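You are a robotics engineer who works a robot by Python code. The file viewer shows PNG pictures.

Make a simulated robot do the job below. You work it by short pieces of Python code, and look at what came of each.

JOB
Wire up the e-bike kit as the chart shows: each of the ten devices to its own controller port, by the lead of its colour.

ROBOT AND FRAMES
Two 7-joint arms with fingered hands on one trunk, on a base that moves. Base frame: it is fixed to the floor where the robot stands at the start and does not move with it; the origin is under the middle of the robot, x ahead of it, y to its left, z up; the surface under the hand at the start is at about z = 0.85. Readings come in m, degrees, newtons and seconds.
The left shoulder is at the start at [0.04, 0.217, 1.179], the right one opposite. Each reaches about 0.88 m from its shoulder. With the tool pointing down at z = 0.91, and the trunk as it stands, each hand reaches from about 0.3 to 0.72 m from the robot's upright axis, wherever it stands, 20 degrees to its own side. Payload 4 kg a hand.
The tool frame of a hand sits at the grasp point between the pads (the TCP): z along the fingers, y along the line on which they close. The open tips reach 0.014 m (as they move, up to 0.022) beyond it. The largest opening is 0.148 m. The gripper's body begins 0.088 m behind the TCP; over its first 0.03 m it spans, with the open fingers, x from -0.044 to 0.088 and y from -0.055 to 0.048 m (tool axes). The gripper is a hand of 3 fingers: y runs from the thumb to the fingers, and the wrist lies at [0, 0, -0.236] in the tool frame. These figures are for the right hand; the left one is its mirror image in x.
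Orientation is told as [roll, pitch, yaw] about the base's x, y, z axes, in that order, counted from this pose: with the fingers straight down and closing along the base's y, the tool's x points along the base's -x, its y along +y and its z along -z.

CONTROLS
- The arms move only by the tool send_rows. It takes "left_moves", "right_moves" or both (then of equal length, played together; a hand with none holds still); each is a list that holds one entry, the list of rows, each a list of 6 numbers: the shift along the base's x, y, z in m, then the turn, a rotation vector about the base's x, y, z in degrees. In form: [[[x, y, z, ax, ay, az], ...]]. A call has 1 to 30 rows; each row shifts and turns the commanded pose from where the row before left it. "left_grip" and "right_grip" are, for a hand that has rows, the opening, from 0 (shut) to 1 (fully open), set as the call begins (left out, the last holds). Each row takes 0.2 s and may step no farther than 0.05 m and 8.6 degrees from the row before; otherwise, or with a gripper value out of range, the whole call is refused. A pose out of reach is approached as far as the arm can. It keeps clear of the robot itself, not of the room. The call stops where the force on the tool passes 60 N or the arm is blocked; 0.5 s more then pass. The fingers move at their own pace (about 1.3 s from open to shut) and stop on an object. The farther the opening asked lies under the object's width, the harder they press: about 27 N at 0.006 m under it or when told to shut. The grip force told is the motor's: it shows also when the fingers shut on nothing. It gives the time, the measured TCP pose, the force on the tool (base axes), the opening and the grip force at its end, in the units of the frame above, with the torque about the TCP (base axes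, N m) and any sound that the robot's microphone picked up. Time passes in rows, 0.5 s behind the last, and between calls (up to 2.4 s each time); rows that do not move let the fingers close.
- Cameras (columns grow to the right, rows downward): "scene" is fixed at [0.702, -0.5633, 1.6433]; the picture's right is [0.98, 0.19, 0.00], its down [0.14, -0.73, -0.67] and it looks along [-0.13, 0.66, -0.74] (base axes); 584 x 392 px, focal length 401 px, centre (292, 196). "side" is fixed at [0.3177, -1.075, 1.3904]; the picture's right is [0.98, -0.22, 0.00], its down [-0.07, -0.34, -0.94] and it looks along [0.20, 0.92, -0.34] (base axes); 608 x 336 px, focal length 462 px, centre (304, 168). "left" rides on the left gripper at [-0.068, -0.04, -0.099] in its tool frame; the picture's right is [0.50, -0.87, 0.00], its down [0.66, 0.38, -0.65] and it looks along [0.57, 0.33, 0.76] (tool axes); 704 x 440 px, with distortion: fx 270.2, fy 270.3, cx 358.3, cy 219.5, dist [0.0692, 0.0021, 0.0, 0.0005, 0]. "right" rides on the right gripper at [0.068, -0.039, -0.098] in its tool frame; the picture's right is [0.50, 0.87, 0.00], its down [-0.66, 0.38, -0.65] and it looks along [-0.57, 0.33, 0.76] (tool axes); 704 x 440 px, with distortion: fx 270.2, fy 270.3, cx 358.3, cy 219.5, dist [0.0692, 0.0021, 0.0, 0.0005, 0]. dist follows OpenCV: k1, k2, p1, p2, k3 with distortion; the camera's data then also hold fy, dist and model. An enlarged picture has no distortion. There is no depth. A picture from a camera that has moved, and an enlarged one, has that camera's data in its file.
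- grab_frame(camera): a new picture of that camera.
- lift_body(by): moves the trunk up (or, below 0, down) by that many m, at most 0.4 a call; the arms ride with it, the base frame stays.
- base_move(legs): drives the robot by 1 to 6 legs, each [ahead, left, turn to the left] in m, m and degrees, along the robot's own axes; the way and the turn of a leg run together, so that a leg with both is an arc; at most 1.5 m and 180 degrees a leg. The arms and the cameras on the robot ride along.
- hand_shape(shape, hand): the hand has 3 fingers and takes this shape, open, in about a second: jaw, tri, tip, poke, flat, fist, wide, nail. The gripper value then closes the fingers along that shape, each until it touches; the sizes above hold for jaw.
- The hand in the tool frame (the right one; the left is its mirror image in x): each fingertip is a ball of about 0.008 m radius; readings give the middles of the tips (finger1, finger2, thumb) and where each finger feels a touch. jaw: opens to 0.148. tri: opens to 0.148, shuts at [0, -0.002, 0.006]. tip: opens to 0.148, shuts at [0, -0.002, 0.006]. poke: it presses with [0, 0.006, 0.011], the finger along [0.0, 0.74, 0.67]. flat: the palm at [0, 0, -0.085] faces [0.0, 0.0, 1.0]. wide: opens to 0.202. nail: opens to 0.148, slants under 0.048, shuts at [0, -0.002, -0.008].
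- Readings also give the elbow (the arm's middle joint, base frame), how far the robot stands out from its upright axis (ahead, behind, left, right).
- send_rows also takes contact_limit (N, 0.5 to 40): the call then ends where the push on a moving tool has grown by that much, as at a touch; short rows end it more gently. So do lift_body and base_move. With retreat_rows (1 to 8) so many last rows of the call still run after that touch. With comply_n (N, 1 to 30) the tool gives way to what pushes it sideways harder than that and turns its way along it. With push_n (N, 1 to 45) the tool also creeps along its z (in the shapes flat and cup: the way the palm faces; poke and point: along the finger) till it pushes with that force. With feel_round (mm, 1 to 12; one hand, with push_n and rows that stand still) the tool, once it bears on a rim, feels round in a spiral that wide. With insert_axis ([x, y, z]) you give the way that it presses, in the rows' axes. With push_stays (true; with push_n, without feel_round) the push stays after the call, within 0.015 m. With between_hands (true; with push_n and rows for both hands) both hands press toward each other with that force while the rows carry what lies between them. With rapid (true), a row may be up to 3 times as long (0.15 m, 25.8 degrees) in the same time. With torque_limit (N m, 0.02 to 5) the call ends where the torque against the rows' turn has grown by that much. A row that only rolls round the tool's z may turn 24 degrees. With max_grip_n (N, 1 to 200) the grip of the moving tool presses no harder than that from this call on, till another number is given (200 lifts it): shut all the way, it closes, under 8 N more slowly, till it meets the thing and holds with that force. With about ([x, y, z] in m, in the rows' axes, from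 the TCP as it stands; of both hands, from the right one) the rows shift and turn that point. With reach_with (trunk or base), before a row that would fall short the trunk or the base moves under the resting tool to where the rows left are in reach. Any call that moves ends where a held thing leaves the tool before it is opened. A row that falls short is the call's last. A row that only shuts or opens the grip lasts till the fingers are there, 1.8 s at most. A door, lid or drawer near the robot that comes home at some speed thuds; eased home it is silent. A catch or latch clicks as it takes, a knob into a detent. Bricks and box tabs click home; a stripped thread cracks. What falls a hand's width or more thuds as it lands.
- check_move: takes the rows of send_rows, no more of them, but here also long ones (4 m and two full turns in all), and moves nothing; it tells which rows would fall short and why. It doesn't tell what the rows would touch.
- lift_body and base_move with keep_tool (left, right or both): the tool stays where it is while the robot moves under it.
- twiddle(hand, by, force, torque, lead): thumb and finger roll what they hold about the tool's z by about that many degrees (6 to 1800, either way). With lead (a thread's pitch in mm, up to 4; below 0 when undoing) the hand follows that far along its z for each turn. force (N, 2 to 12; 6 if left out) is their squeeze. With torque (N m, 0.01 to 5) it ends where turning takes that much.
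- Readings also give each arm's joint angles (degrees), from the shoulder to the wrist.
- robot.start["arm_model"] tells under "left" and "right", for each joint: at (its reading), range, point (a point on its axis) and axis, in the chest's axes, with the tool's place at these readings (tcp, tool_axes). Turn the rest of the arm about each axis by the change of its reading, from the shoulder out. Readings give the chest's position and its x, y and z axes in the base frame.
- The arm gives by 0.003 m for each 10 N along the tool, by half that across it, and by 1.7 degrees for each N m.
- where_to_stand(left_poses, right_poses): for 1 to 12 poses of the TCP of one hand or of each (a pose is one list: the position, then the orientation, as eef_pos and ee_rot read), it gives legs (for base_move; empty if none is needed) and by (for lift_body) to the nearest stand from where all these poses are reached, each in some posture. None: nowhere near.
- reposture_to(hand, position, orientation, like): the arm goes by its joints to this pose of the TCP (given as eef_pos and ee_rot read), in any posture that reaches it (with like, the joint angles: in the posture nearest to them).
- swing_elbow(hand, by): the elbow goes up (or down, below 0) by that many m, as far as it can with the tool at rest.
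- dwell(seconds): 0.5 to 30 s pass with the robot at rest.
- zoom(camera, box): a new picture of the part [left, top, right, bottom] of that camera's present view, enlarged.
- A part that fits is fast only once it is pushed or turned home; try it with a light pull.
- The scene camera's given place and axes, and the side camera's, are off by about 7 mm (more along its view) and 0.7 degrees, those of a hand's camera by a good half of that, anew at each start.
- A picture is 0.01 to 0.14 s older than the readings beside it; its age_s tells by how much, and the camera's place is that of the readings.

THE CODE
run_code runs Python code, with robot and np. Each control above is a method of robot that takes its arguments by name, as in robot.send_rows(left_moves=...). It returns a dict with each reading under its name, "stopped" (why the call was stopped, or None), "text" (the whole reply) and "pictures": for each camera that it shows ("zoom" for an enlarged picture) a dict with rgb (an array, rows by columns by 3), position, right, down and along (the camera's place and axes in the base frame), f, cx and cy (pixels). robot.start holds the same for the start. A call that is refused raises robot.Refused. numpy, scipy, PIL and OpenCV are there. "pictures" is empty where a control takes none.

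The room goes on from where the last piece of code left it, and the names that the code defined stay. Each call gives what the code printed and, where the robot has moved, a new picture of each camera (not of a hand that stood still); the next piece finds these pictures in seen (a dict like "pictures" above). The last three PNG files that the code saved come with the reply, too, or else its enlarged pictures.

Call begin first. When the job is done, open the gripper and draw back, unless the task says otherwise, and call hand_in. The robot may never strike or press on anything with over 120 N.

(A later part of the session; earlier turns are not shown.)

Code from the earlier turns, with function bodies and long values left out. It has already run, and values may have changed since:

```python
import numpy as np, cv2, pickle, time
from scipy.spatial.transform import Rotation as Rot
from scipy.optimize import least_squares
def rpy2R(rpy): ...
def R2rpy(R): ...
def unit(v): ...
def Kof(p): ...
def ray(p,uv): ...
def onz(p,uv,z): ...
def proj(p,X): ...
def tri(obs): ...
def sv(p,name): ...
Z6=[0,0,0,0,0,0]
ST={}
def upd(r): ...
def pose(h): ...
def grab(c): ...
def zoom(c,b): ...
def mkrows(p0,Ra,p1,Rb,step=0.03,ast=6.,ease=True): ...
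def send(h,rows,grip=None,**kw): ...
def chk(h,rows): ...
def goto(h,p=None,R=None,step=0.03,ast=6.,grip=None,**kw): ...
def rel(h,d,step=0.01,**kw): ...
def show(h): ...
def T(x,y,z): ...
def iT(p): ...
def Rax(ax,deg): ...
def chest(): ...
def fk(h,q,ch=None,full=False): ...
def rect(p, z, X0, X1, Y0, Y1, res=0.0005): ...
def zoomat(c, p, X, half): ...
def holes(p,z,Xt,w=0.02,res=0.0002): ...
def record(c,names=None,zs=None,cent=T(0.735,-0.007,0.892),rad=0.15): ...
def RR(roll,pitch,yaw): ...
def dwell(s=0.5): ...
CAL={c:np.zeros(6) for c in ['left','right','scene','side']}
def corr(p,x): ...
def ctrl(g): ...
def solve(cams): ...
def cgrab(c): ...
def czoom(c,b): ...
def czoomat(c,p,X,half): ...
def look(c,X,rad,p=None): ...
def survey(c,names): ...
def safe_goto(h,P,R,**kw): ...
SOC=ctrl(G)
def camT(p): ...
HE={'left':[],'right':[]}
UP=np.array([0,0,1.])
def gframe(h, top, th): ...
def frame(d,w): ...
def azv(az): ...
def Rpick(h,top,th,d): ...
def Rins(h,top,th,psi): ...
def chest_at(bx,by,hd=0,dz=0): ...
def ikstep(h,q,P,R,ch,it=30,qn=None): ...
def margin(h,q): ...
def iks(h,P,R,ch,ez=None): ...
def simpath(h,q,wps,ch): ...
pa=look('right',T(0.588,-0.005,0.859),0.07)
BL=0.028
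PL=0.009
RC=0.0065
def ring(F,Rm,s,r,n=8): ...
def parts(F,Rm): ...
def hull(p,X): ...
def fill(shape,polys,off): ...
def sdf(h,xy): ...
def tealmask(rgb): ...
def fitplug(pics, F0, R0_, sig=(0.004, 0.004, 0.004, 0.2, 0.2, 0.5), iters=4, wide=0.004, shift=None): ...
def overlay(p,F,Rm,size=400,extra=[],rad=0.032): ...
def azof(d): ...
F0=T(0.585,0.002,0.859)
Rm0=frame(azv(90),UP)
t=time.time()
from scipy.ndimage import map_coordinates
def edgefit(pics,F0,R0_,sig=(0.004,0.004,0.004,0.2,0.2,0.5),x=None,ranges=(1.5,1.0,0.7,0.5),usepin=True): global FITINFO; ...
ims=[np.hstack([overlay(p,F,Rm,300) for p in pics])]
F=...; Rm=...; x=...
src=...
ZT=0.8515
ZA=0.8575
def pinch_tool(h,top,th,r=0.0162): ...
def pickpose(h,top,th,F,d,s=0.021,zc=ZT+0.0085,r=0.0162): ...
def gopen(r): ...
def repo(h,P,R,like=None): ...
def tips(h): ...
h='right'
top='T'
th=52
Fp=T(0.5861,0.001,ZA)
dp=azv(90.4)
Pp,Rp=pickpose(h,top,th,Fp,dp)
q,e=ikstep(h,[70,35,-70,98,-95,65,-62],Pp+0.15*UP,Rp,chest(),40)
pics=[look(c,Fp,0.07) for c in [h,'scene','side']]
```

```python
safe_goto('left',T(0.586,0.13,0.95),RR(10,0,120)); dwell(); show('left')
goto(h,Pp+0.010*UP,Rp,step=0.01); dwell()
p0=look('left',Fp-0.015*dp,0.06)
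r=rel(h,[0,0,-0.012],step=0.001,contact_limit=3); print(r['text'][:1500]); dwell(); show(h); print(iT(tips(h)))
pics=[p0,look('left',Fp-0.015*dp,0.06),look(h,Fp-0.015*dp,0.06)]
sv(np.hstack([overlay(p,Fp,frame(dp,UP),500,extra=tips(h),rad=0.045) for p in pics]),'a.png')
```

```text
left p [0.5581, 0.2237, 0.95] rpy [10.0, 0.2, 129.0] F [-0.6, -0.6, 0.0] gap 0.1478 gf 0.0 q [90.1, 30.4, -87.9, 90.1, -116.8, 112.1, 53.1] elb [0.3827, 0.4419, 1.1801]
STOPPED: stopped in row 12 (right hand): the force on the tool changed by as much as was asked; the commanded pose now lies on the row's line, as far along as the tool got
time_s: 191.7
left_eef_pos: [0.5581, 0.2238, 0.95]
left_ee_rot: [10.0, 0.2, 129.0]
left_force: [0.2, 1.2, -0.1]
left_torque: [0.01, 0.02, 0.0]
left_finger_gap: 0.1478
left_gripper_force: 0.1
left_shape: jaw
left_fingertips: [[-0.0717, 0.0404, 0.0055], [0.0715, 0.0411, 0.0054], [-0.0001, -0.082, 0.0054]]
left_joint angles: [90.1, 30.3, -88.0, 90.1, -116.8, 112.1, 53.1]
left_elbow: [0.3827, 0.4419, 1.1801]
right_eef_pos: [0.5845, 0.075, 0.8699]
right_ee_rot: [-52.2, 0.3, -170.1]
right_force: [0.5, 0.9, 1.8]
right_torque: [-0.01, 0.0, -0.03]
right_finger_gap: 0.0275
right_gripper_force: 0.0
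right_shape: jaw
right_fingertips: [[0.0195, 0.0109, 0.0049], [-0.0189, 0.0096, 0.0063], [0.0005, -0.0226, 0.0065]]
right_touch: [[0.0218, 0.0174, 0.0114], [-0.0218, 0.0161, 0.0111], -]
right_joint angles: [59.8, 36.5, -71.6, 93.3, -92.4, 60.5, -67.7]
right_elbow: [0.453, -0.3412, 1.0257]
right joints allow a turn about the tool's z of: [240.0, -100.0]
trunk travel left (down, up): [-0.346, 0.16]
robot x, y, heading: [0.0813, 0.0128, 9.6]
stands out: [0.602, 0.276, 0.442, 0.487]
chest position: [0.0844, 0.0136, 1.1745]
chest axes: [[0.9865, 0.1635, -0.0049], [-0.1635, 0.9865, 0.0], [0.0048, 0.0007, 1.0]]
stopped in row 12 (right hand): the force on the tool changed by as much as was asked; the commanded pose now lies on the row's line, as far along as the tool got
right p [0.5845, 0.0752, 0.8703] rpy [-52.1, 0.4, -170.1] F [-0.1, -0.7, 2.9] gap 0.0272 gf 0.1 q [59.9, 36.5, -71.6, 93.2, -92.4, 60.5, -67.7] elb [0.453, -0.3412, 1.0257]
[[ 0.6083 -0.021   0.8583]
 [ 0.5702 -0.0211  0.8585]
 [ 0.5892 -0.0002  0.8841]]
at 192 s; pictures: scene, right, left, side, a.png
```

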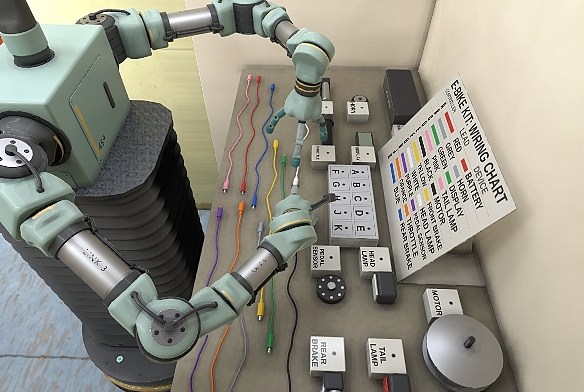

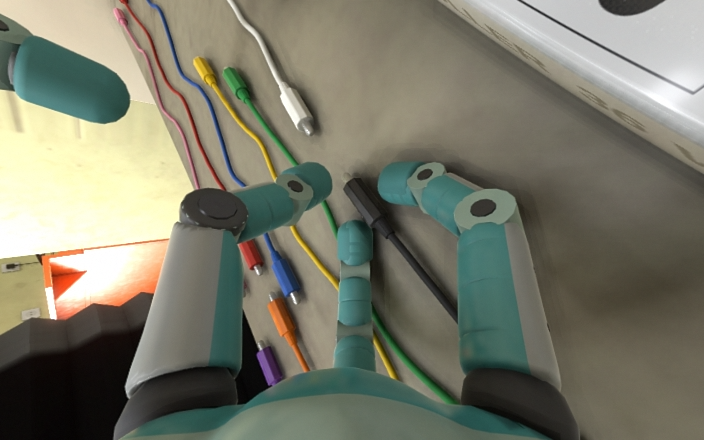

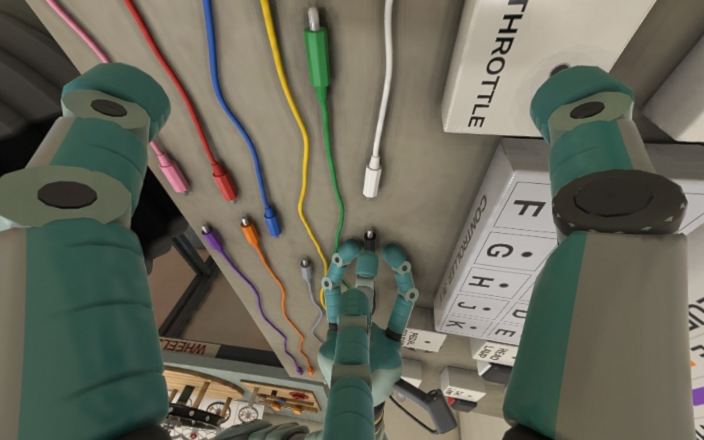

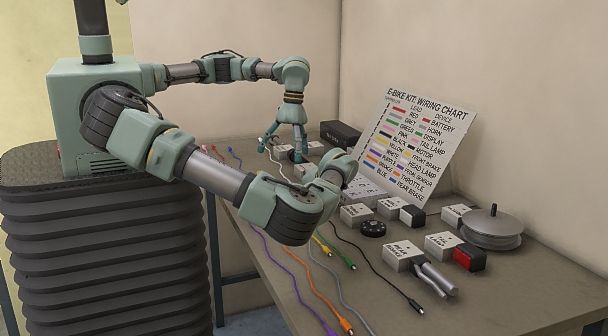

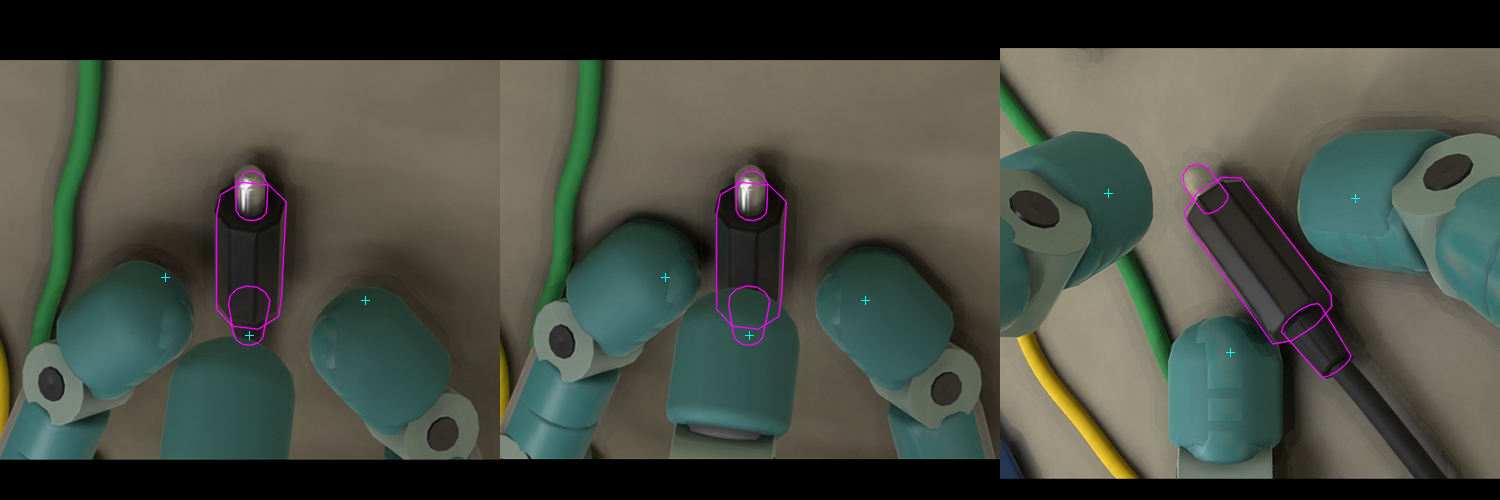

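```python
src='''
def hemean(h):
    m=np.mean(HE[h],0); return m[:3],Rot.from_rotvec(m[3:]).as_matrix()
def hgrab(h):
    # corrected full picture, and the tool pose that goes with it
    p=grab(h); pc,Rc=camT(p); P,R=pose(h); v=np.r_[R.T@(pc-P),Rot.from_matrix(R.T@Rc).as_rotvec()]
    if np.abs(v[:3]-np.mean(HE[h],0)[:3]).max()<0.004 and np.abs(v-HE[h][-1]).max()>1e-6: HE[h].append(v)
    t,Rh=hemean(h); R=Rc@Rh.T
    return corr(p,CAL[h]),pc-R@t,R
'''
open('/workdir/lib/h8.py','w').write(src); exec(src)
p,Pc,Rc=hgrab(h); pz=look(h,Fp-0.015*dp,0.05,p)
F,Rm,x=edgefit([pz],Fp,frame(dp,UP),sig=(0.003,0.003,0.0003,0.01,0.1,0.05)); print(iT(F),azof(Rm[:,0]),FITINFO,Pc-pose(h)[0])
Gm,u=gframe(h,top,th); M=Pc+Rc@pinch_tool(h,top,th); print('pinch rel. to plug',Rm.T@(M-F))
off=(Rm.T@(M-F))[1]
rel(h,[0,0,0.002]); rel(h,-off*Rm[:,1]); send(h,[Z6]*2,grip=gopen(0.0185))
r=rel(h,[0,0,-0.008],step=0.001,contact_limit=3); dwell(); show(h); print(ST['right_fingertips'],r.get('right_touch'))
p,Pc,Rc=hgrab(h); M=Pc+Rc@pinch_tool(h,top,th); print('pinch rel. to plug',Rm.T@(M-F))
pics=[look('left',Fp-0.015*dp,0.06),look(h,Fp-0.015*dp,0.06)]
sv(np.hstack([overlay(p,F,Rm,500,extra=tips(h),rad=0.035) for p in pics]),'a.png')
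```

```text
[0.5861 0.0006 0.8574] 90.66664357088582 ([116], array([0.0003, 0.0002, 0.0003, 0.0097, 0.0098, 0.0363]), np.float64(0.1527414193999063)) [-0.0002 -0.0001  0.0011]
pinch rel. to plug [-0.0202 -0.0027  0.0038]
STOPPED: stopped in row 6 (right hand): the force on the tool changed by as much as was asked; the commanded pose now lies on the row's line, as far along as the tool got
right p [0.5826, 0.0763, 0.8696] rpy [-52.1, 0.4, -170.1] F [-0.8, 0.0, 1.5] gap 0.0213 gf 0.1 q [59.6, 36.6, -71.7, 93.8, -92.8, 60.1, -67.2] elb [0.4536, -0.3421, 1.0288]
[[0.0161, 0.0092, 0.0057], [-0.016, 0.0085, 0.0058], [-0.0002, -0.0195, 0.0063]] [None, [-0.0188, 0.0161, 0.0112], None]
pinch rel. to plug [-0.019   0.0003  0.0013]
at 197 s; pictures: scene, right, side, a.png
```

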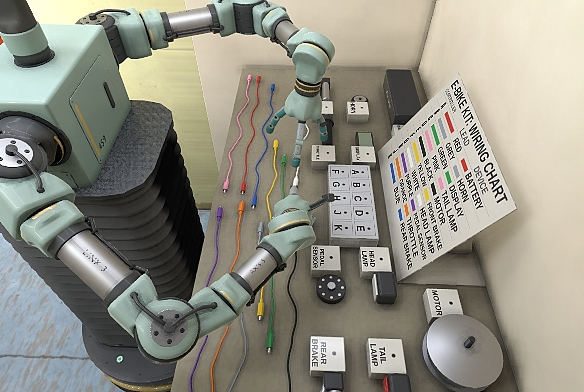

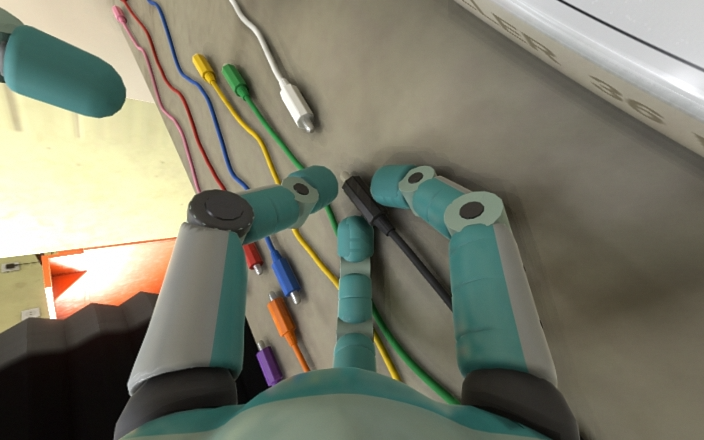

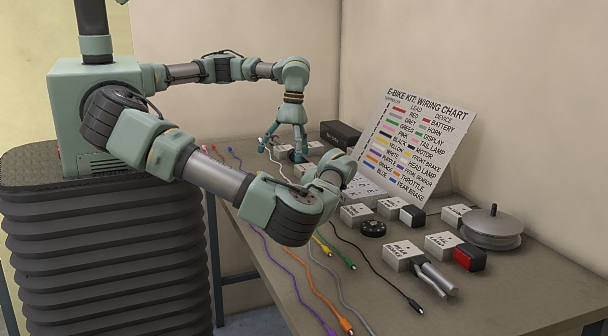

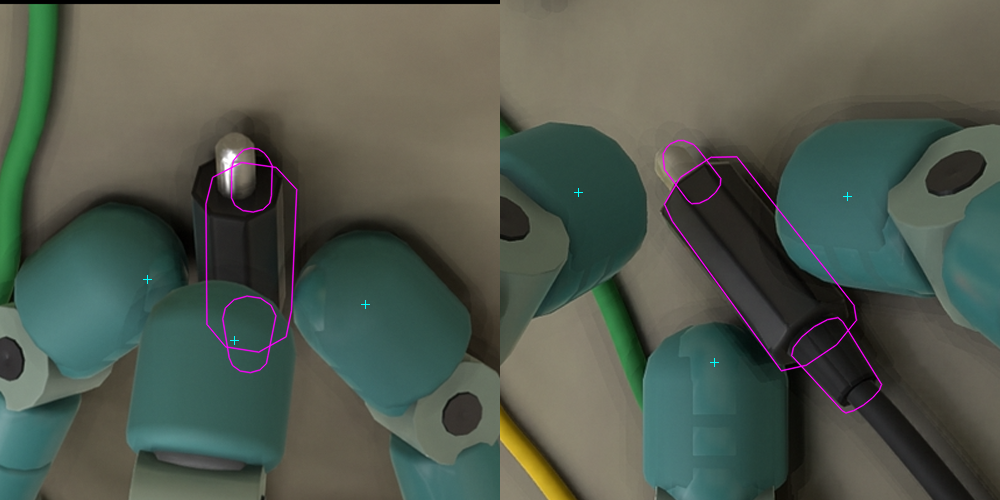

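```python
r=send(h,[[0,0,-0.001,0,0,0],[0,0,-0.0005,0,0,0],Z6,Z6,Z6],grip=0,max_grip_n=12); show(h); print(ST['right_fingertips'],r.get('right_touch'))
ims=[overlay(look(c,Fp-0.015*dp,0.06),F,Rm,500,extra=tips(h),rad=0.035) for c in ['left',h]]
r=rel(h,[0,0,0.03],step=0.005); dwell(); show(h); print(ST['right_fingertips'],r.get('right_touch'))
F2=F+0.0315*UP
pics=[look(c,F2-0.015*dp,0.06) for c in ['left',h]]
ims2=[overlay(p,F2,Rm,500,extra=tips(h),rad=0.035) for p in pics]
sv(np.vstack([np.hstack(ims),np.hstack(ims2)]),'a.png')
```

```text
right p [0.579, 0.0757, 0.8679] rpy [-52.2, 0.4, -170.2] F [-0.1, 0.5, 0.9] gap 0.0082 gf 11.9 q [59.5, 36.7, -71.7, 93.9, -92.8, 60.0, -67.2] elb [0.4539, -0.3456, 1.0255]
[[0.011, 0.0037, 0.0045], [-0.01, 0.0041, 0.0039], [-0.0004, -0.0033, 0.0028]] [[0.0059, 0.0046, 0.0088], [-0.006, 0.0049, 0.0082], None]
right p [0.5813, 0.0756, 0.8973] rpy [-52.1, 0.4, -170.1] F [-0.6, -0.2, 0.0] gap 0.0069 gf 11.7 q [62.2, 37.5, -71.1, 96.2, -92.9, 61.8, -64.4] elb [0.4617, -0.3452, 1.0428]
[[0.011, 0.003, 0.0041], [-0.01, 0.0041, 0.0039], [-0.0004, -0.0033, 0.0028]] [[0.0057, 0.0041, 0.0078], [-0.0059, 0.0052, 0.0094], None]
at 200 s; pictures: scene, right, side, a.png
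```

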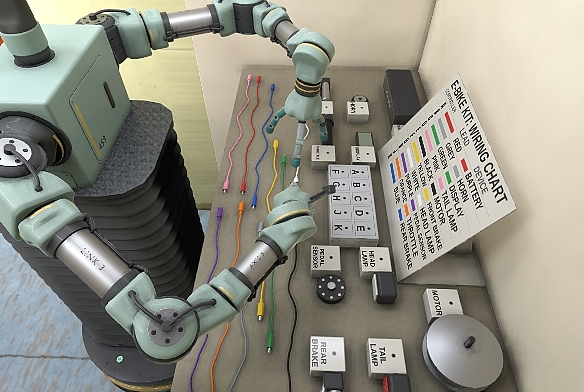

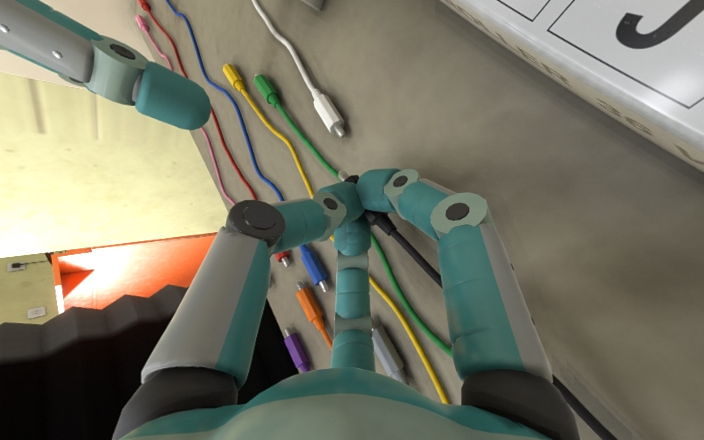

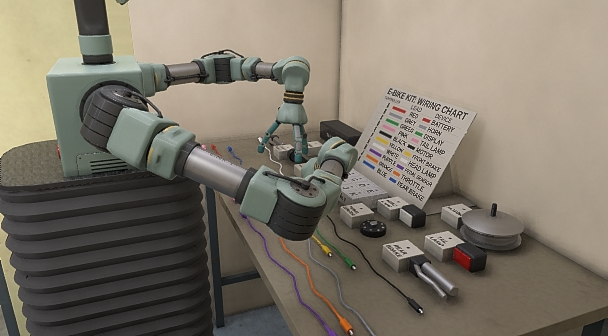

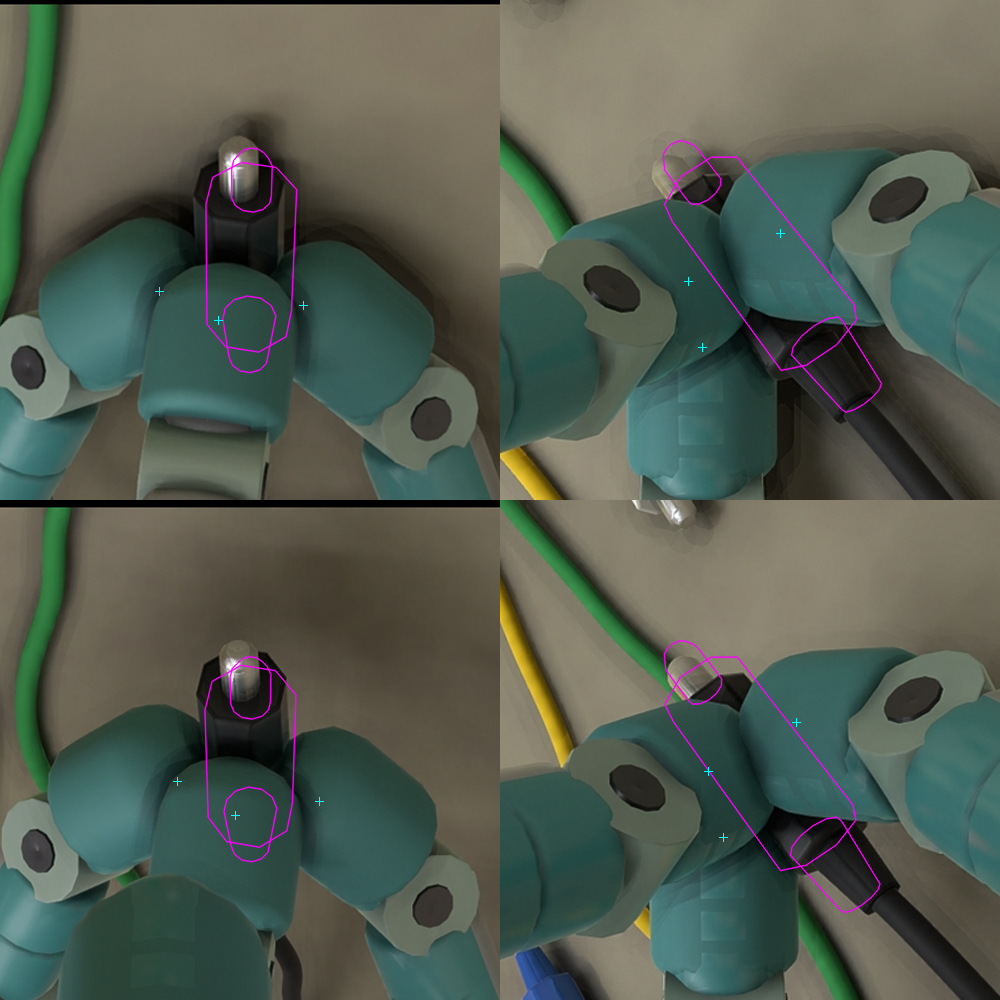

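```python
def inhand(h,F,Rm):
    p,Pc,Rc=hgrab(h); return Rc.T@(F-Pc),Rc.T@Rm
F3,Rm3,x=edgefit(pics,F2,Rm,ranges=(2.5,1.5,1,0.7,0.5)); print(iT(F3),iT(Rm3[:,0]),FITINFO)
Ft,Rt=inhand(h,F3,Rm3); print(Ft,Rt[:,0],Gm[:,0])
safe_goto('left',T(0.66,0.2,1.0),RR(15,0,125))
def inspose(Ft,Rt,X,psi):
    R=frame(-UP,azv(psi))@Rt.T; return X-R@Ft,R
P1,R1=inspose(Ft,Rt,SOC['E']+0.045*UP,180)
P0,Rp0=pose(h)
rows=mkrows(P0,Rp0,P0+0.07*UP,Rp0,step=0.015)+mkrows(P0+0.07*UP,Rp0,T(0.68,-0.09,0.99),R1,step=0.015,ast=5)
print(chk(h,mkrows(P0,Rp0,P0+0.07*UP,Rp0,0.1,20)+mkrows(P0+0.07*UP,Rp0,T(0.68,-0.09,0.99),R1,0.1,20)+mkrows(T(0.68,-0.09,0.99),R1,P1,R1,0.1))['text'])
r=send(h,rows,max_grip_n=18); show(h); print(ST['right_fingertips'],r.get('right_touch'))
```

```text
[0.5841 0.0002 0.8868] [-0.0418  0.9962  0.076 ] ([29, 46], array([0.0003, 0.0003, 0.0004, 0.0331, 0.0242, 0.0677]), np.float64(0.15283337609614117))
[-0.001  -0.0042  0.0221] [-0.0284 -0.6721  0.74  ] [ 0.     -0.6157  0.788 ]
every row is in reach
right fingertips at the last pose, as now bent (base frame): [[0.756, 0.034, 0.956], [0.764, 0.014, 0.956], [0.755, 0.022, 0.952]]
right p [0.6858, 0.0205, 0.991] rpy [42.4, 1.7, -69.8] F [0.9, -0.1, -0.2] gap 0.007 gf 18.1 q [103.0, 31.8, -108.8, 113.6, -149.4, 74.5, -115.2] elb [0.4961, -0.3093, 1.2418]
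[[0.0102, 0.0026, 0.0041], [-0.01, 0.0041, 0.0039], [0.0, -0.0021, 0.0018]] [[0.0059, 0.0038, 0.0092], [-0.0051, 0.0052, 0.0097], None]
at 211 s; pictures: scene, right, left, side
```

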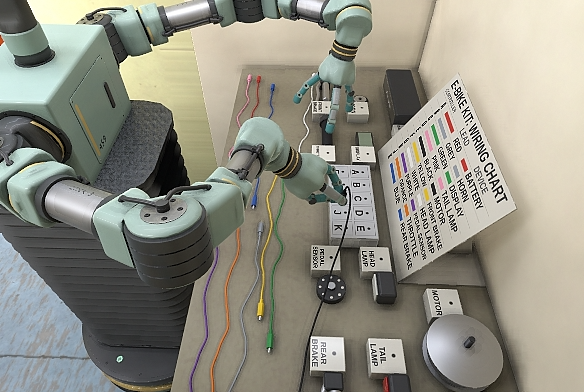

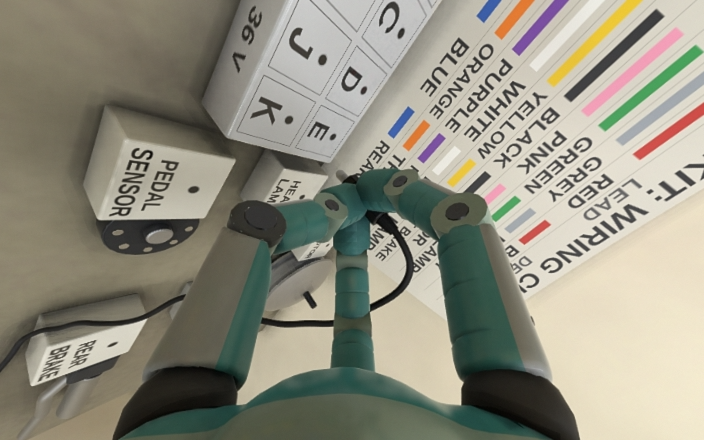

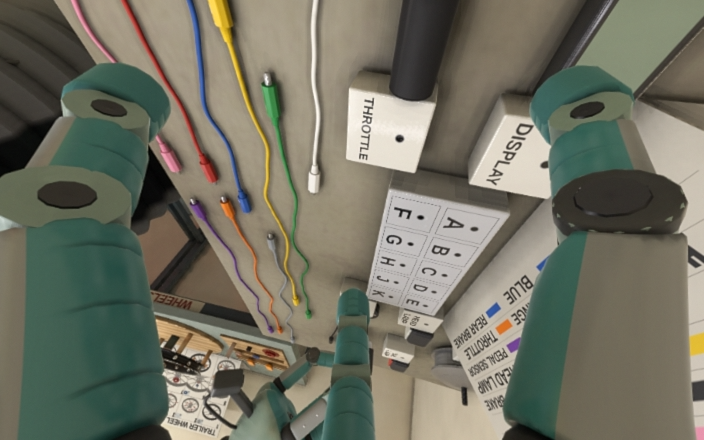

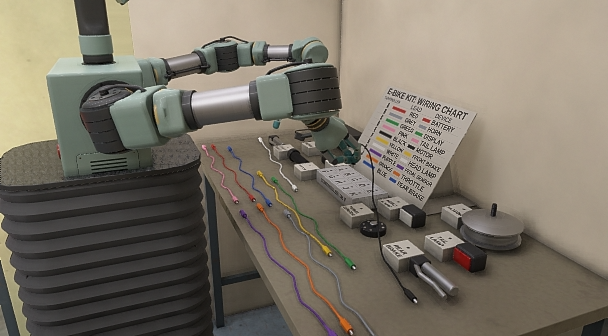

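```python
P1,R1=inspose(Ft,Rt,SOC['E']+0.03*UP,180)
safe_goto(h,P1+0.02*UP,R1,step=0.015); safe_goto(h,P1,R1,step=0.01); dwell(); show(h)
p,Pc,Rc=hgrab(h); Fe=Pc+Rc@Ft; Re=Rc@Rt
pics=[look(c,Fe-0.005*UP,0.07) for c in [h,'left','scene','side']]
F4,Rm4,x=edgefit(pics,Fe,Re,ranges=(2.5,1.5,1,0.7,0.5)); print(iT(F4),iT(Rm4[:,0]),x,FITINFO)
ims=[overlay(p,F4,Rm4,500,extra=[SOC['E']],rad=0.05) for p in pics]
sv(np.vstack([np.hstack(ims[:2]),np.hstack(ims[2:])]),'a.png')
```

```text
right p [0.7573, 0.0225, 0.9406] rpy [42.1, 1.7, -69.8] F [-0.6, -0.2, -0.5] gap 0.007 gf 18.5 q [95.2, 28.8, -108.6, 95.6, -146.0, 62.4, -121.4] elb [0.508, -0.2867, 1.1975]
[ 0.7621 -0.0977  0.9217] [-0.1101 -0.0005 -0.9939] [-0.0003  0.0005 -0.0007 -0.1071  0.003  -0.244 ] ([47, 83, 19, 34], array([0.0001, 0.0001, 0.0001, 0.007 , 0.0083, 0.0341]), np.float64(0.13558895613974173))
at 215 s; pictures: scene, right, side, a.png
```

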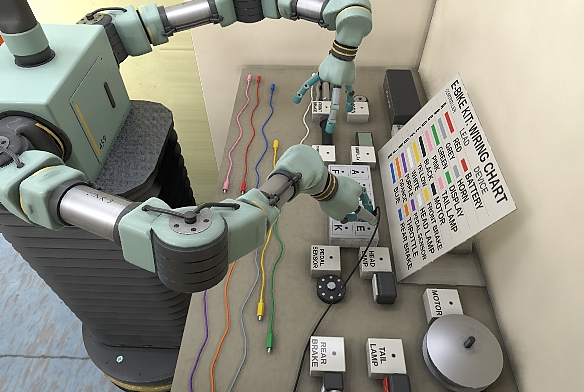

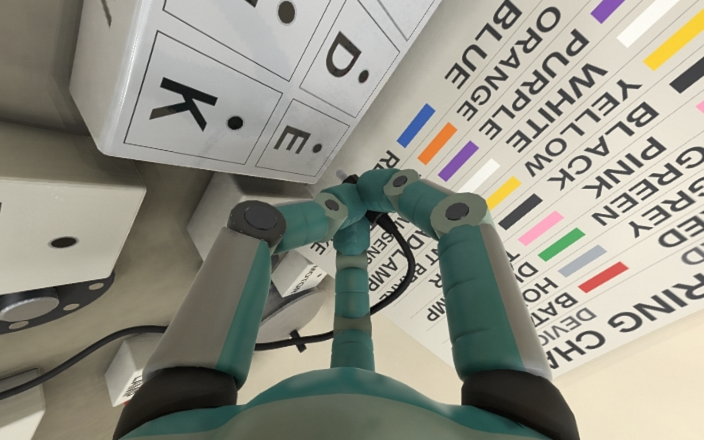

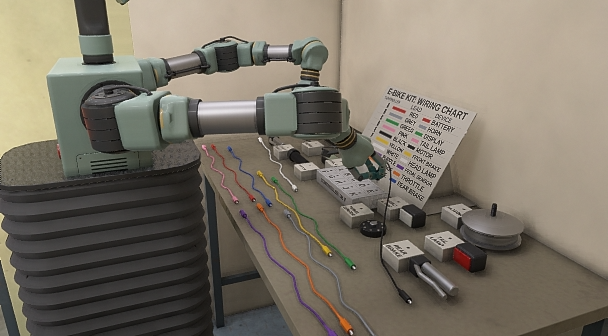

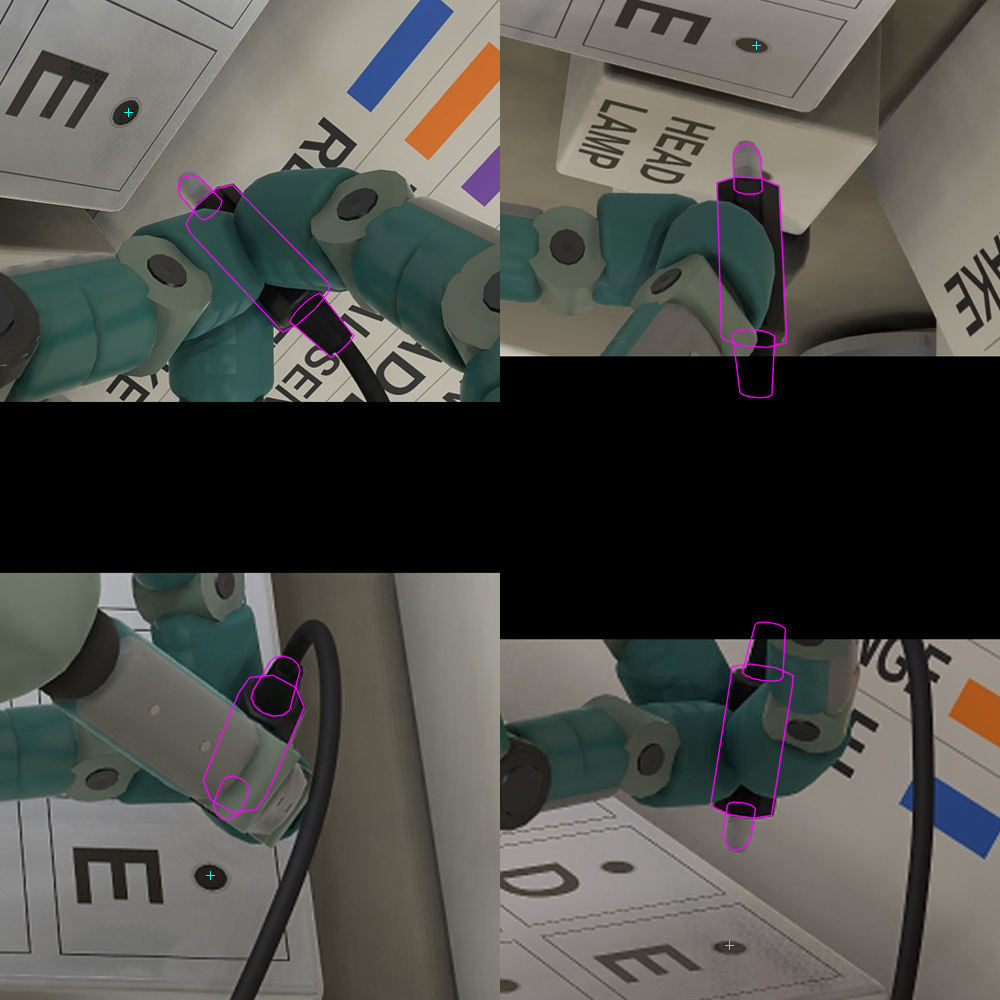

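```python
def measure(h,Ft,Rt,cams,X=None,ranges=(2.0,1.2,0.8,0.5),name='a.png',rad=0.035,sig=(0.002,0.002,0.002,0.2,0.1,0.3)):
    p,Pc,Rc=hgrab(h); Fe=Pc+Rc@Ft; Re=Rc@Rt
    pics=[look(c,Fe-0.005*Re[:,0],0.06,p if c==h else None) for c in cams]
    F,Rm,x=edgefit(pics,Fe,Re,sig=sig,ranges=ranges)
    print('F',iT(F),'d',iT(Rm[:,0]),'x',x,FITINFO[0],'tip-hole',None if X is None else iT(F+PL*Rm[:,0]-X))
    sv(np.hstack([overlay(p,F,Rm,420,extra=[] if X is None else [X],rad=rad) for p in pics]),name)
    return F,Rm,Rc.T@(F-Pc),Rc.T@Rm,pics
Ft,Rt=inhand(h,F4,Rm4)
d=SOC['E']+0.003*UP-(F4+PL*Rm4[:,0]); print(d)
rel(h,d,step=0.004,contact_limit=3); dwell(); show(h)
F4,Rm4,Ft,Rt,pics=measure(h,Ft,Rt,[h,'left','scene','side'],SOC['E'])
```

```text
[ 0.0003  0.0006 -0.0183]
right p [0.7574, 0.0237, 0.922] rpy [42.1, 1.7, -69.8] F [-0.2, -0.9, -0.2] gap 0.007 gf 18.3 q [93.1, 28.5, -108.8, 94.8, -148.0, 61.4, -120.2] elb [0.5087, -0.2873, 1.1837]
F [ 0.7628 -0.0976  0.903 ] d [-0.1264 -0.002  -0.992 ] x [ 0.0008  0.0007 -0.0006 -0.0174 -0.0025 -0.1065] [41, 44, 20, 45] tip-hole [ 0.0002 -0.0005  0.0026]
at 217 s; pictures: scene, right, side, a.png
```

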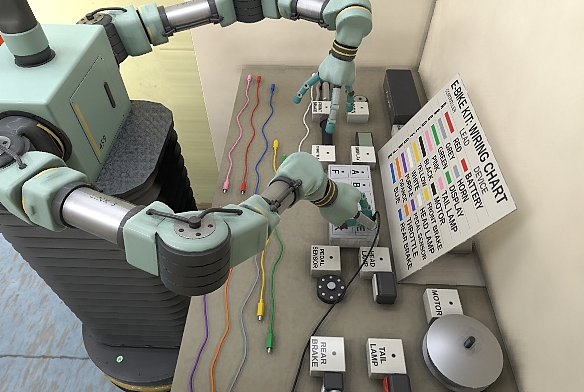

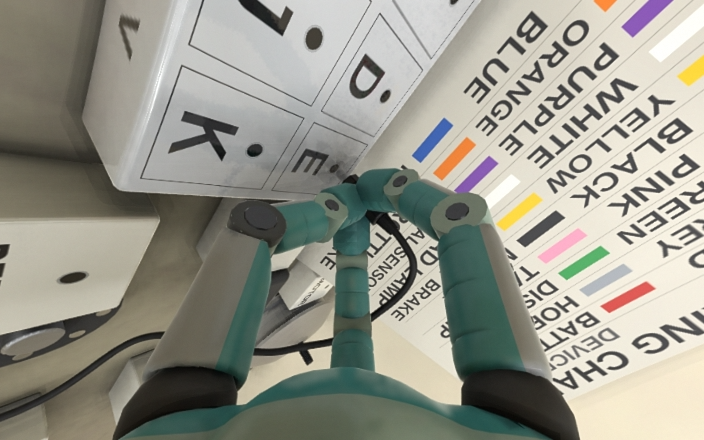

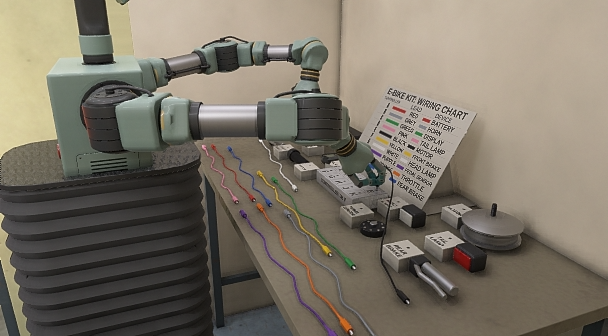

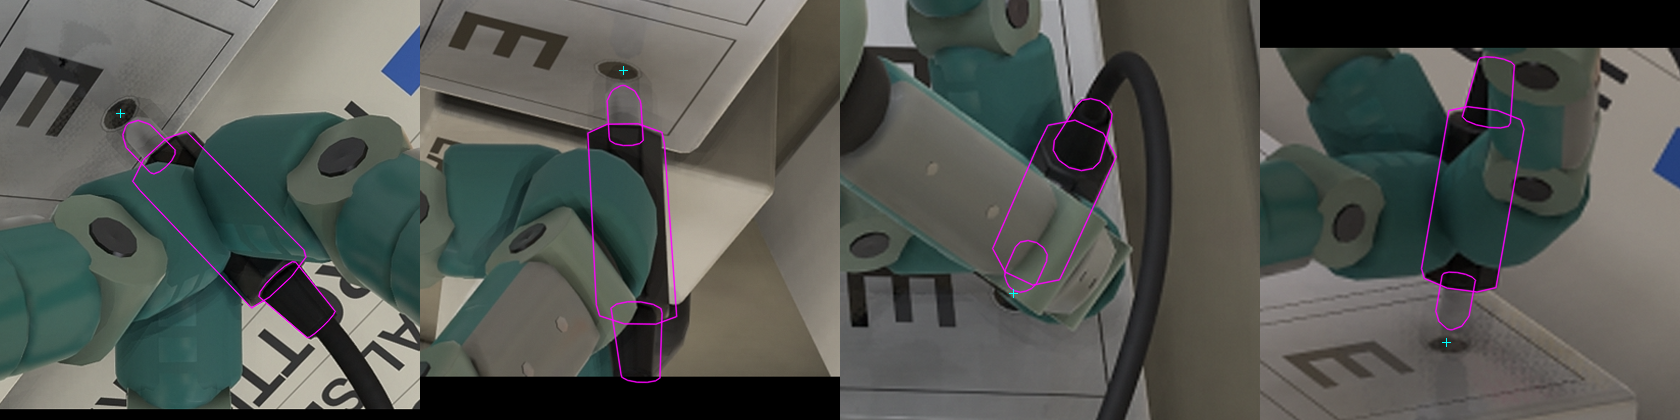

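```python
def stepf(h,d,lim=8,step=0.001):
    r=rel(h,d,step=step,contact_limit=lim); r2=send(h,[Z6]*3)
    print(iT(pose(h)[0]),'F',iT(r2[h+'_mean force']).round(1),'touch',r2.get(h+'_touch')); return r
for d in [T(-0.0007,0.0005,-0.004),T(-0.0005,0,-0.002),T(-0.0012,0,-0.002)]:
    r=stepf(h,d,5)
    if r['stopped']: break
F4,Rm4,Ft,Rt,pics=measure(h,Ft,Rt,[h,'left','scene','side'],SOC['E'])
```

```text
[ 0.7506 -0.0986  0.9177] F [ 0.8 -0.3  2.2] touch [[0.006, 0.004, 0.0092], [-0.0058, 0.0057, 0.0105], None]
[ 0.7505 -0.0978  0.9165] F [ 0.7 -0.3  3.6] touch [[0.006, 0.0036, 0.01], [-0.0049, 0.0048, 0.0097], None]
[ 0.7491 -0.0984  0.9166] F [ 0.6 -0.2  4.9] touch [[0.0062, 0.0042, 0.0098], [-0.006, 0.0062, 0.01], None]
F [ 0.7616 -0.0973  0.8973] d [-0.0779 -0.0734 -0.9943] x [-0.0014 -0.0009  0.0001  0.0165  0.0821  0.116 ] [45, 82, 32, 32] tip-hole [-0.0006 -0.0009 -0.0031]
at 223 s; pictures: scene, right, side, a.png
```

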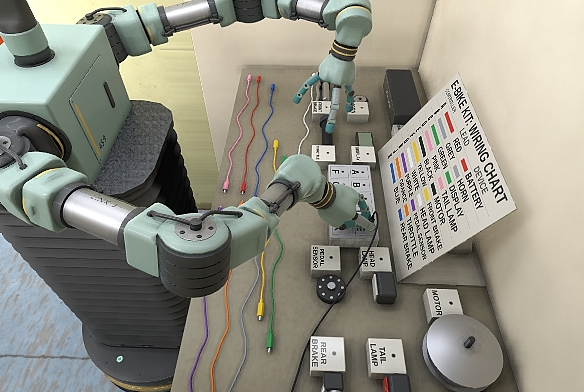

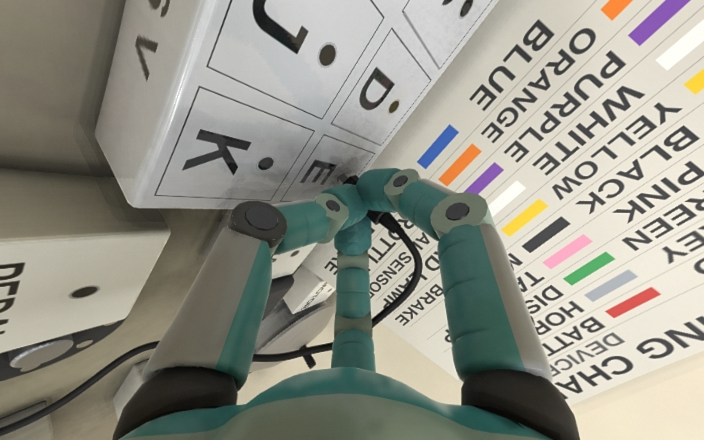

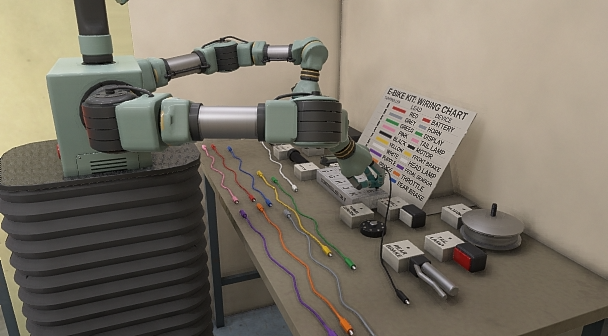

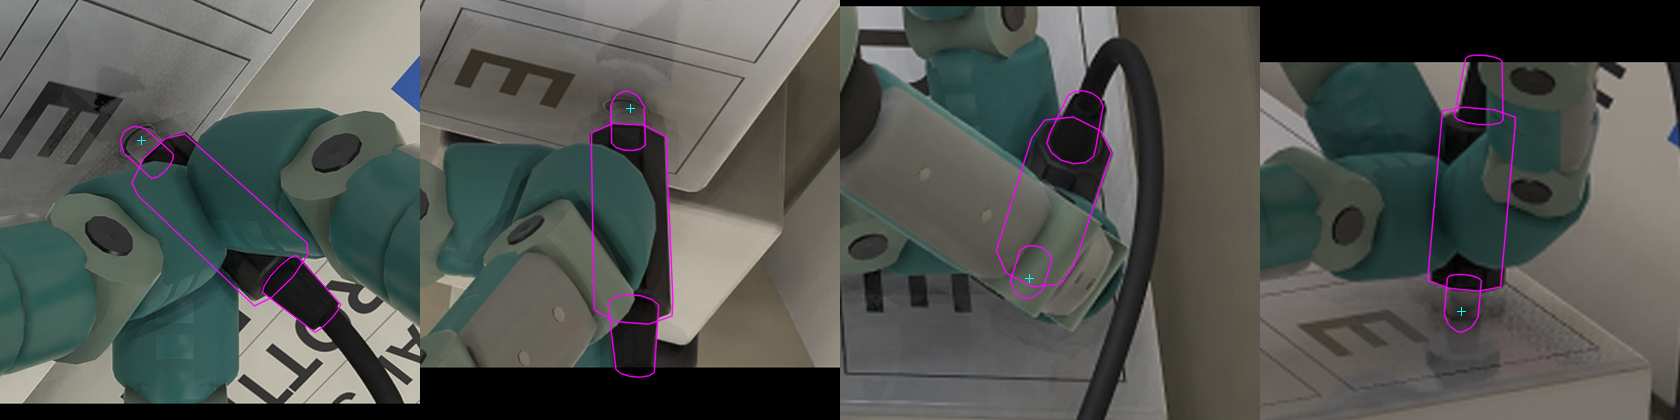

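```python
for d in [T(-0.0015,-0.0012,-0.001),T(0,0,-0.002),T(0,0,-0.002),T(0,0,-0.002)]:
    r=stepf(h,d,6)
    if r['stopped']: break
F4,Rm4,Ft,Rt,pics=measure(h,Ft,Rt,[h,'left','scene','side'],SOC['E'])
```

```text
[ 0.748 -0.1    0.914] F [ 0.6 -0.   3. ] touch [[0.0059, 0.0051, 0.0088], [-0.0061, 0.0049, 0.0094], None]
STOPPED: stopped in row 3 (right hand): the held thing left the tool; the commanded pose is now the measured one
[ 0.7468 -0.101   0.9096] F [-0.7 -0.4  4.1] touch None
[ 0.7477 -0.1001  0.9106] F [ 0.1 -0.6  3. ] touch [[0.0056, 0.0033, 0.0096], [-0.0057, 0.0057, 0.01], None]
[ 0.7464 -0.1003  0.9071] F [-1.7 -0.4  1.9] touch None
F [ 0.7572 -0.0983  0.8887] d [-0.1263 -0.0373 -0.9913] x [-0.0001 -0.0008 -0.0004 -0.0336 -0.0455  0.2372] [25, 54, 31, 20] tip-hole [-0.0055 -0.0015 -0.0117]
at 230 s; pictures: scene, right, side, a.png
```

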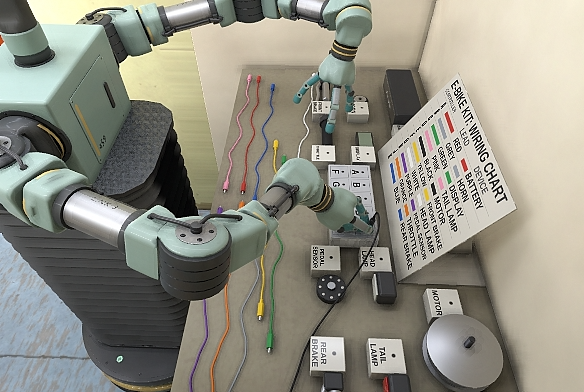

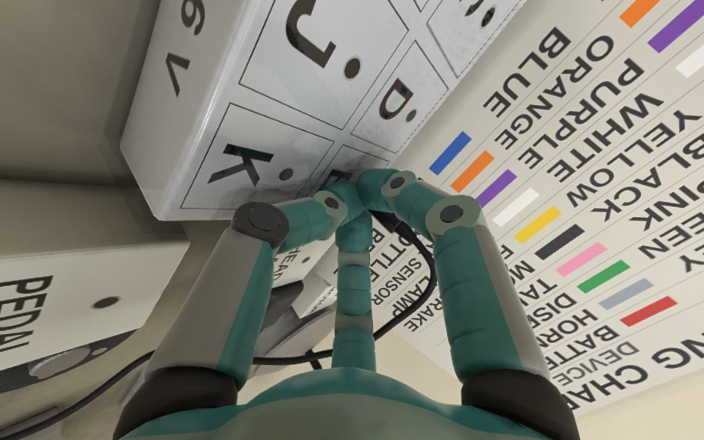

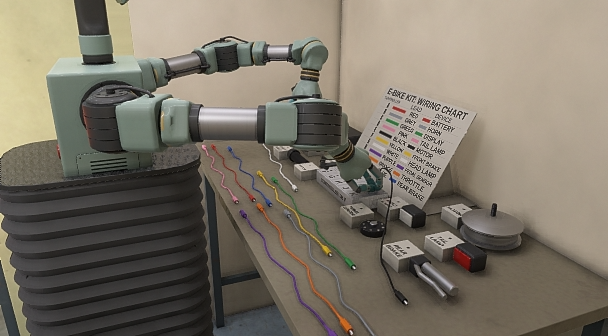

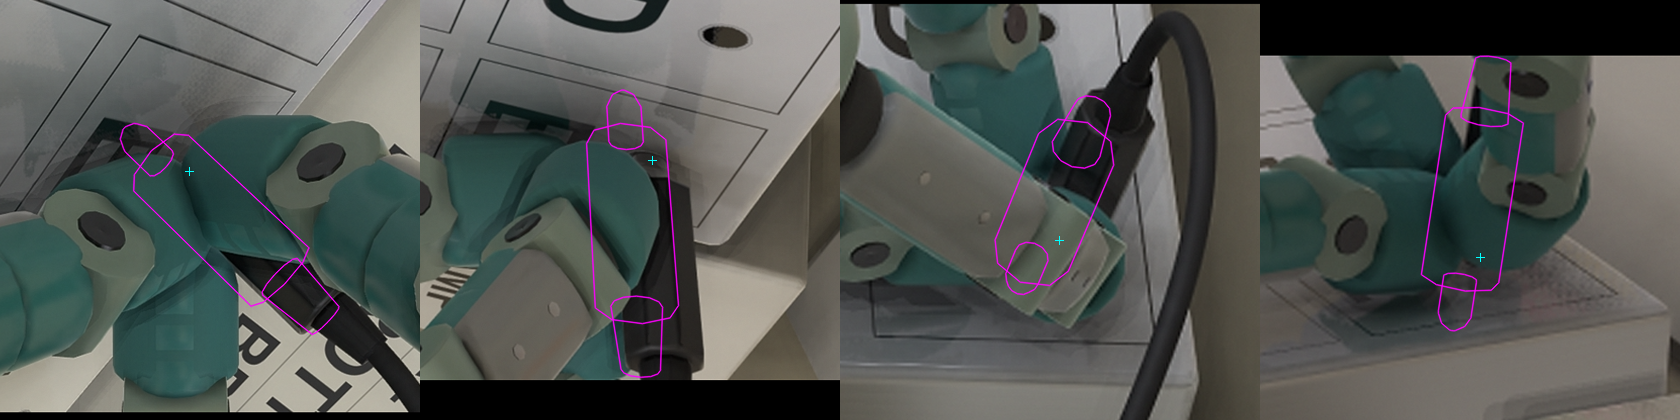

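```python
show(h); print(ST['right_fingertips'])
rel(h,[0,0,0.002]); send(h,[Z6]*3,grip=gopen(0.02))
rel(h,T(-0.02,0,0.012),step=0.004); dwell(); show(h)
Fe=SOC['E']+0.004*UP; Re=frame(-UP,azv(180))
pics=[look(c,Fe+0.012*UP,0.06) for c in [h,'left','scene','side']]
F,Rm,x=edgefit(pics,Fe,Re,ranges=(2.5,1.5,1,0.7,0.5)); print(iT(F-SOC['E']),iT(Rm[:,0]),x,FITINFO)
sv(np.hstack([overlay(p,F,Rm,420,extra=[SOC['E']],rad=0.035) for p in pics]),'a.png')
```

```text
right p [0.7528, 0.0203, 0.9071] rpy [42.2, 1.7, -69.8] F [-2.4, -0.8, -0.5] gap 0.0008 gf 7.7 q [91.5, 28.8, -109.2, 95.6, -150.5, 61.3, -118.4] elb [0.5077, -0.2858, 1.1728]
[[0.0099, 0.002, 0.0062], [-0.0085, 0.0042, 0.0061], [0.0001, -0.0021, 0.0039]]
right p [0.733, 0.0178, 0.9213] rpy [42.1, 1.7, -69.8] F [1.1, -0.4, -0.1] gap 0.0238 gf 0.0 q [93.6, 30.4, -109.6, 101.4, -152.2, 64.9, -116.5] elb [0.5035, -0.2985, 1.1845]
[ 0.0006 -0.0002  0.0056] [-0.0981  0.006  -0.9952] [-0.0016  0.0003 -0.002  -0.0983 -0.006  -0.4404] ([89, 89, 61, 74], array([0.0001, 0.0001, 0.0001, 0.005 , 0.0058, 0.0327]), np.float64(0.17939865679151004))
at 235 s; pictures: scene, right, side, a.png
```

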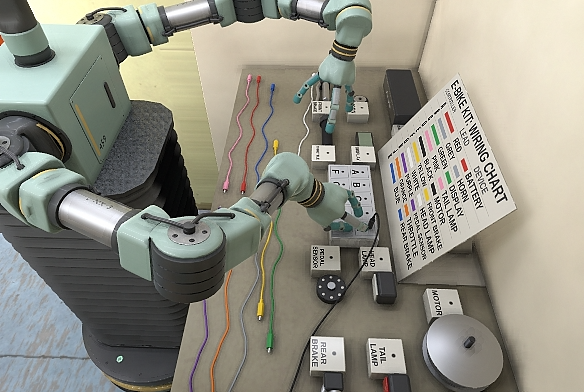

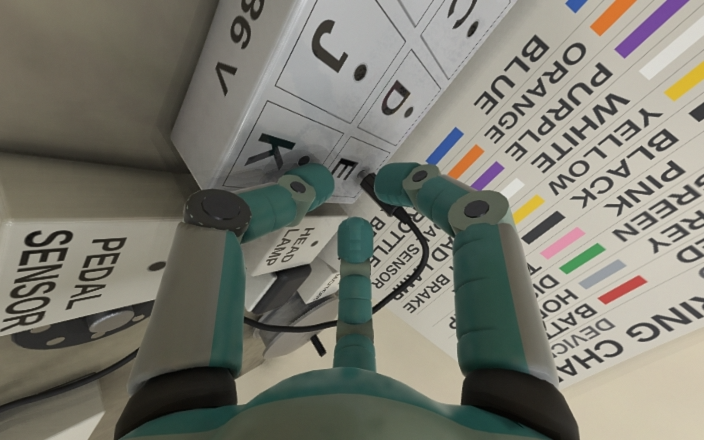

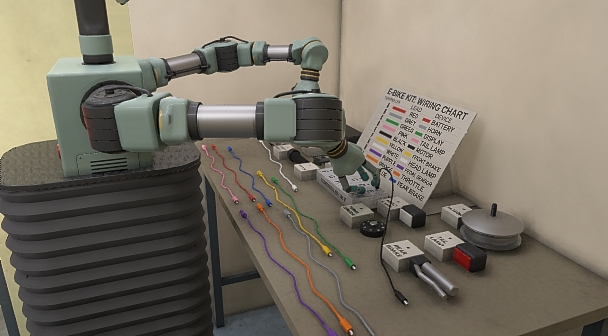

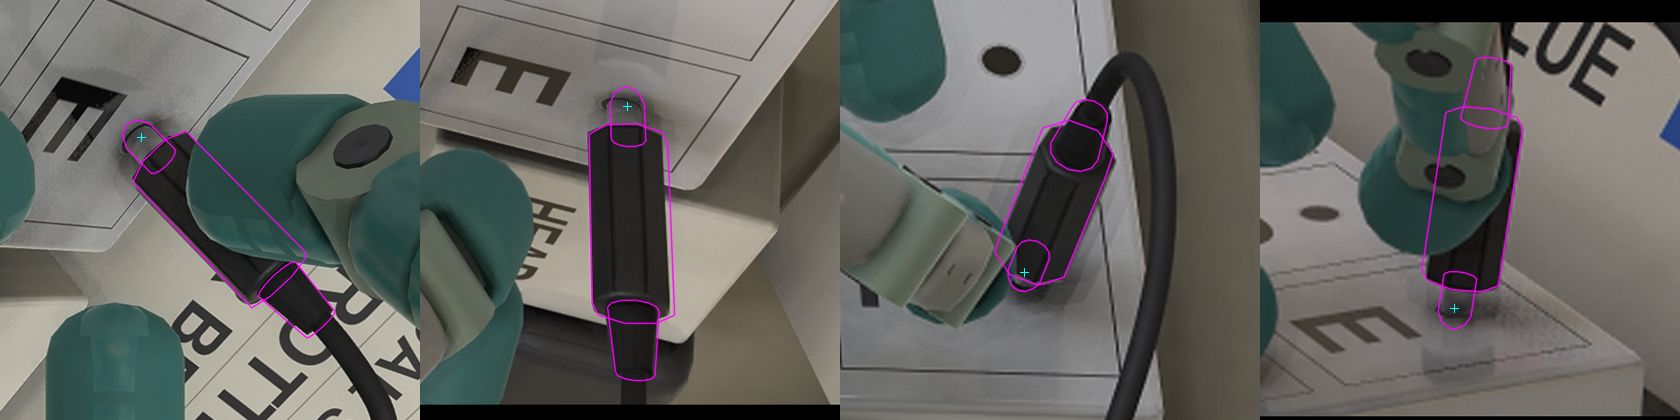

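```python
R3=Rins(h,top,78,180)
Cc=F-0.018*Rm[:,0]
P3=Cc-R3@np.array([0,0,0.005])
send(h,[Z6]*2,grip=gopen(0.023))
ok=safe_goto(h,P3+T(-0.022,0,0.004),R3,step=0.01,ast=4)
if ok:
    goto(h,P3,R3,step=0.004,contact_limit=3); dwell(); show(h)
    p,Pc,Rc=hgrab(h); print('plug in tool',Rc.T@(Cc-Pc))
    pics=[look(c,Fe+0.012*UP,0.07) for c in [h,'left','scene','side']]
    sv(np.hstack([overlay(p,F,Rm,420,extra=tips(h),rad=0.045) for p in pics]),'a.png')
```

```text
right p [0.7681, 0.0253, 0.9196] rpy [12.4, -0.2, -80.6] F [-0.2, -0.1, 0.7] gap 0.03 gf 0.1 q [96.0, 11.6, -109.6, 56.3, -107.2, 81.8, -158.8] elb [0.5204, -0.182, 1.2052]
plug in tool [0.0003 0.0012 0.0056]
at 242 s; pictures: scene, right, side, a.png
```

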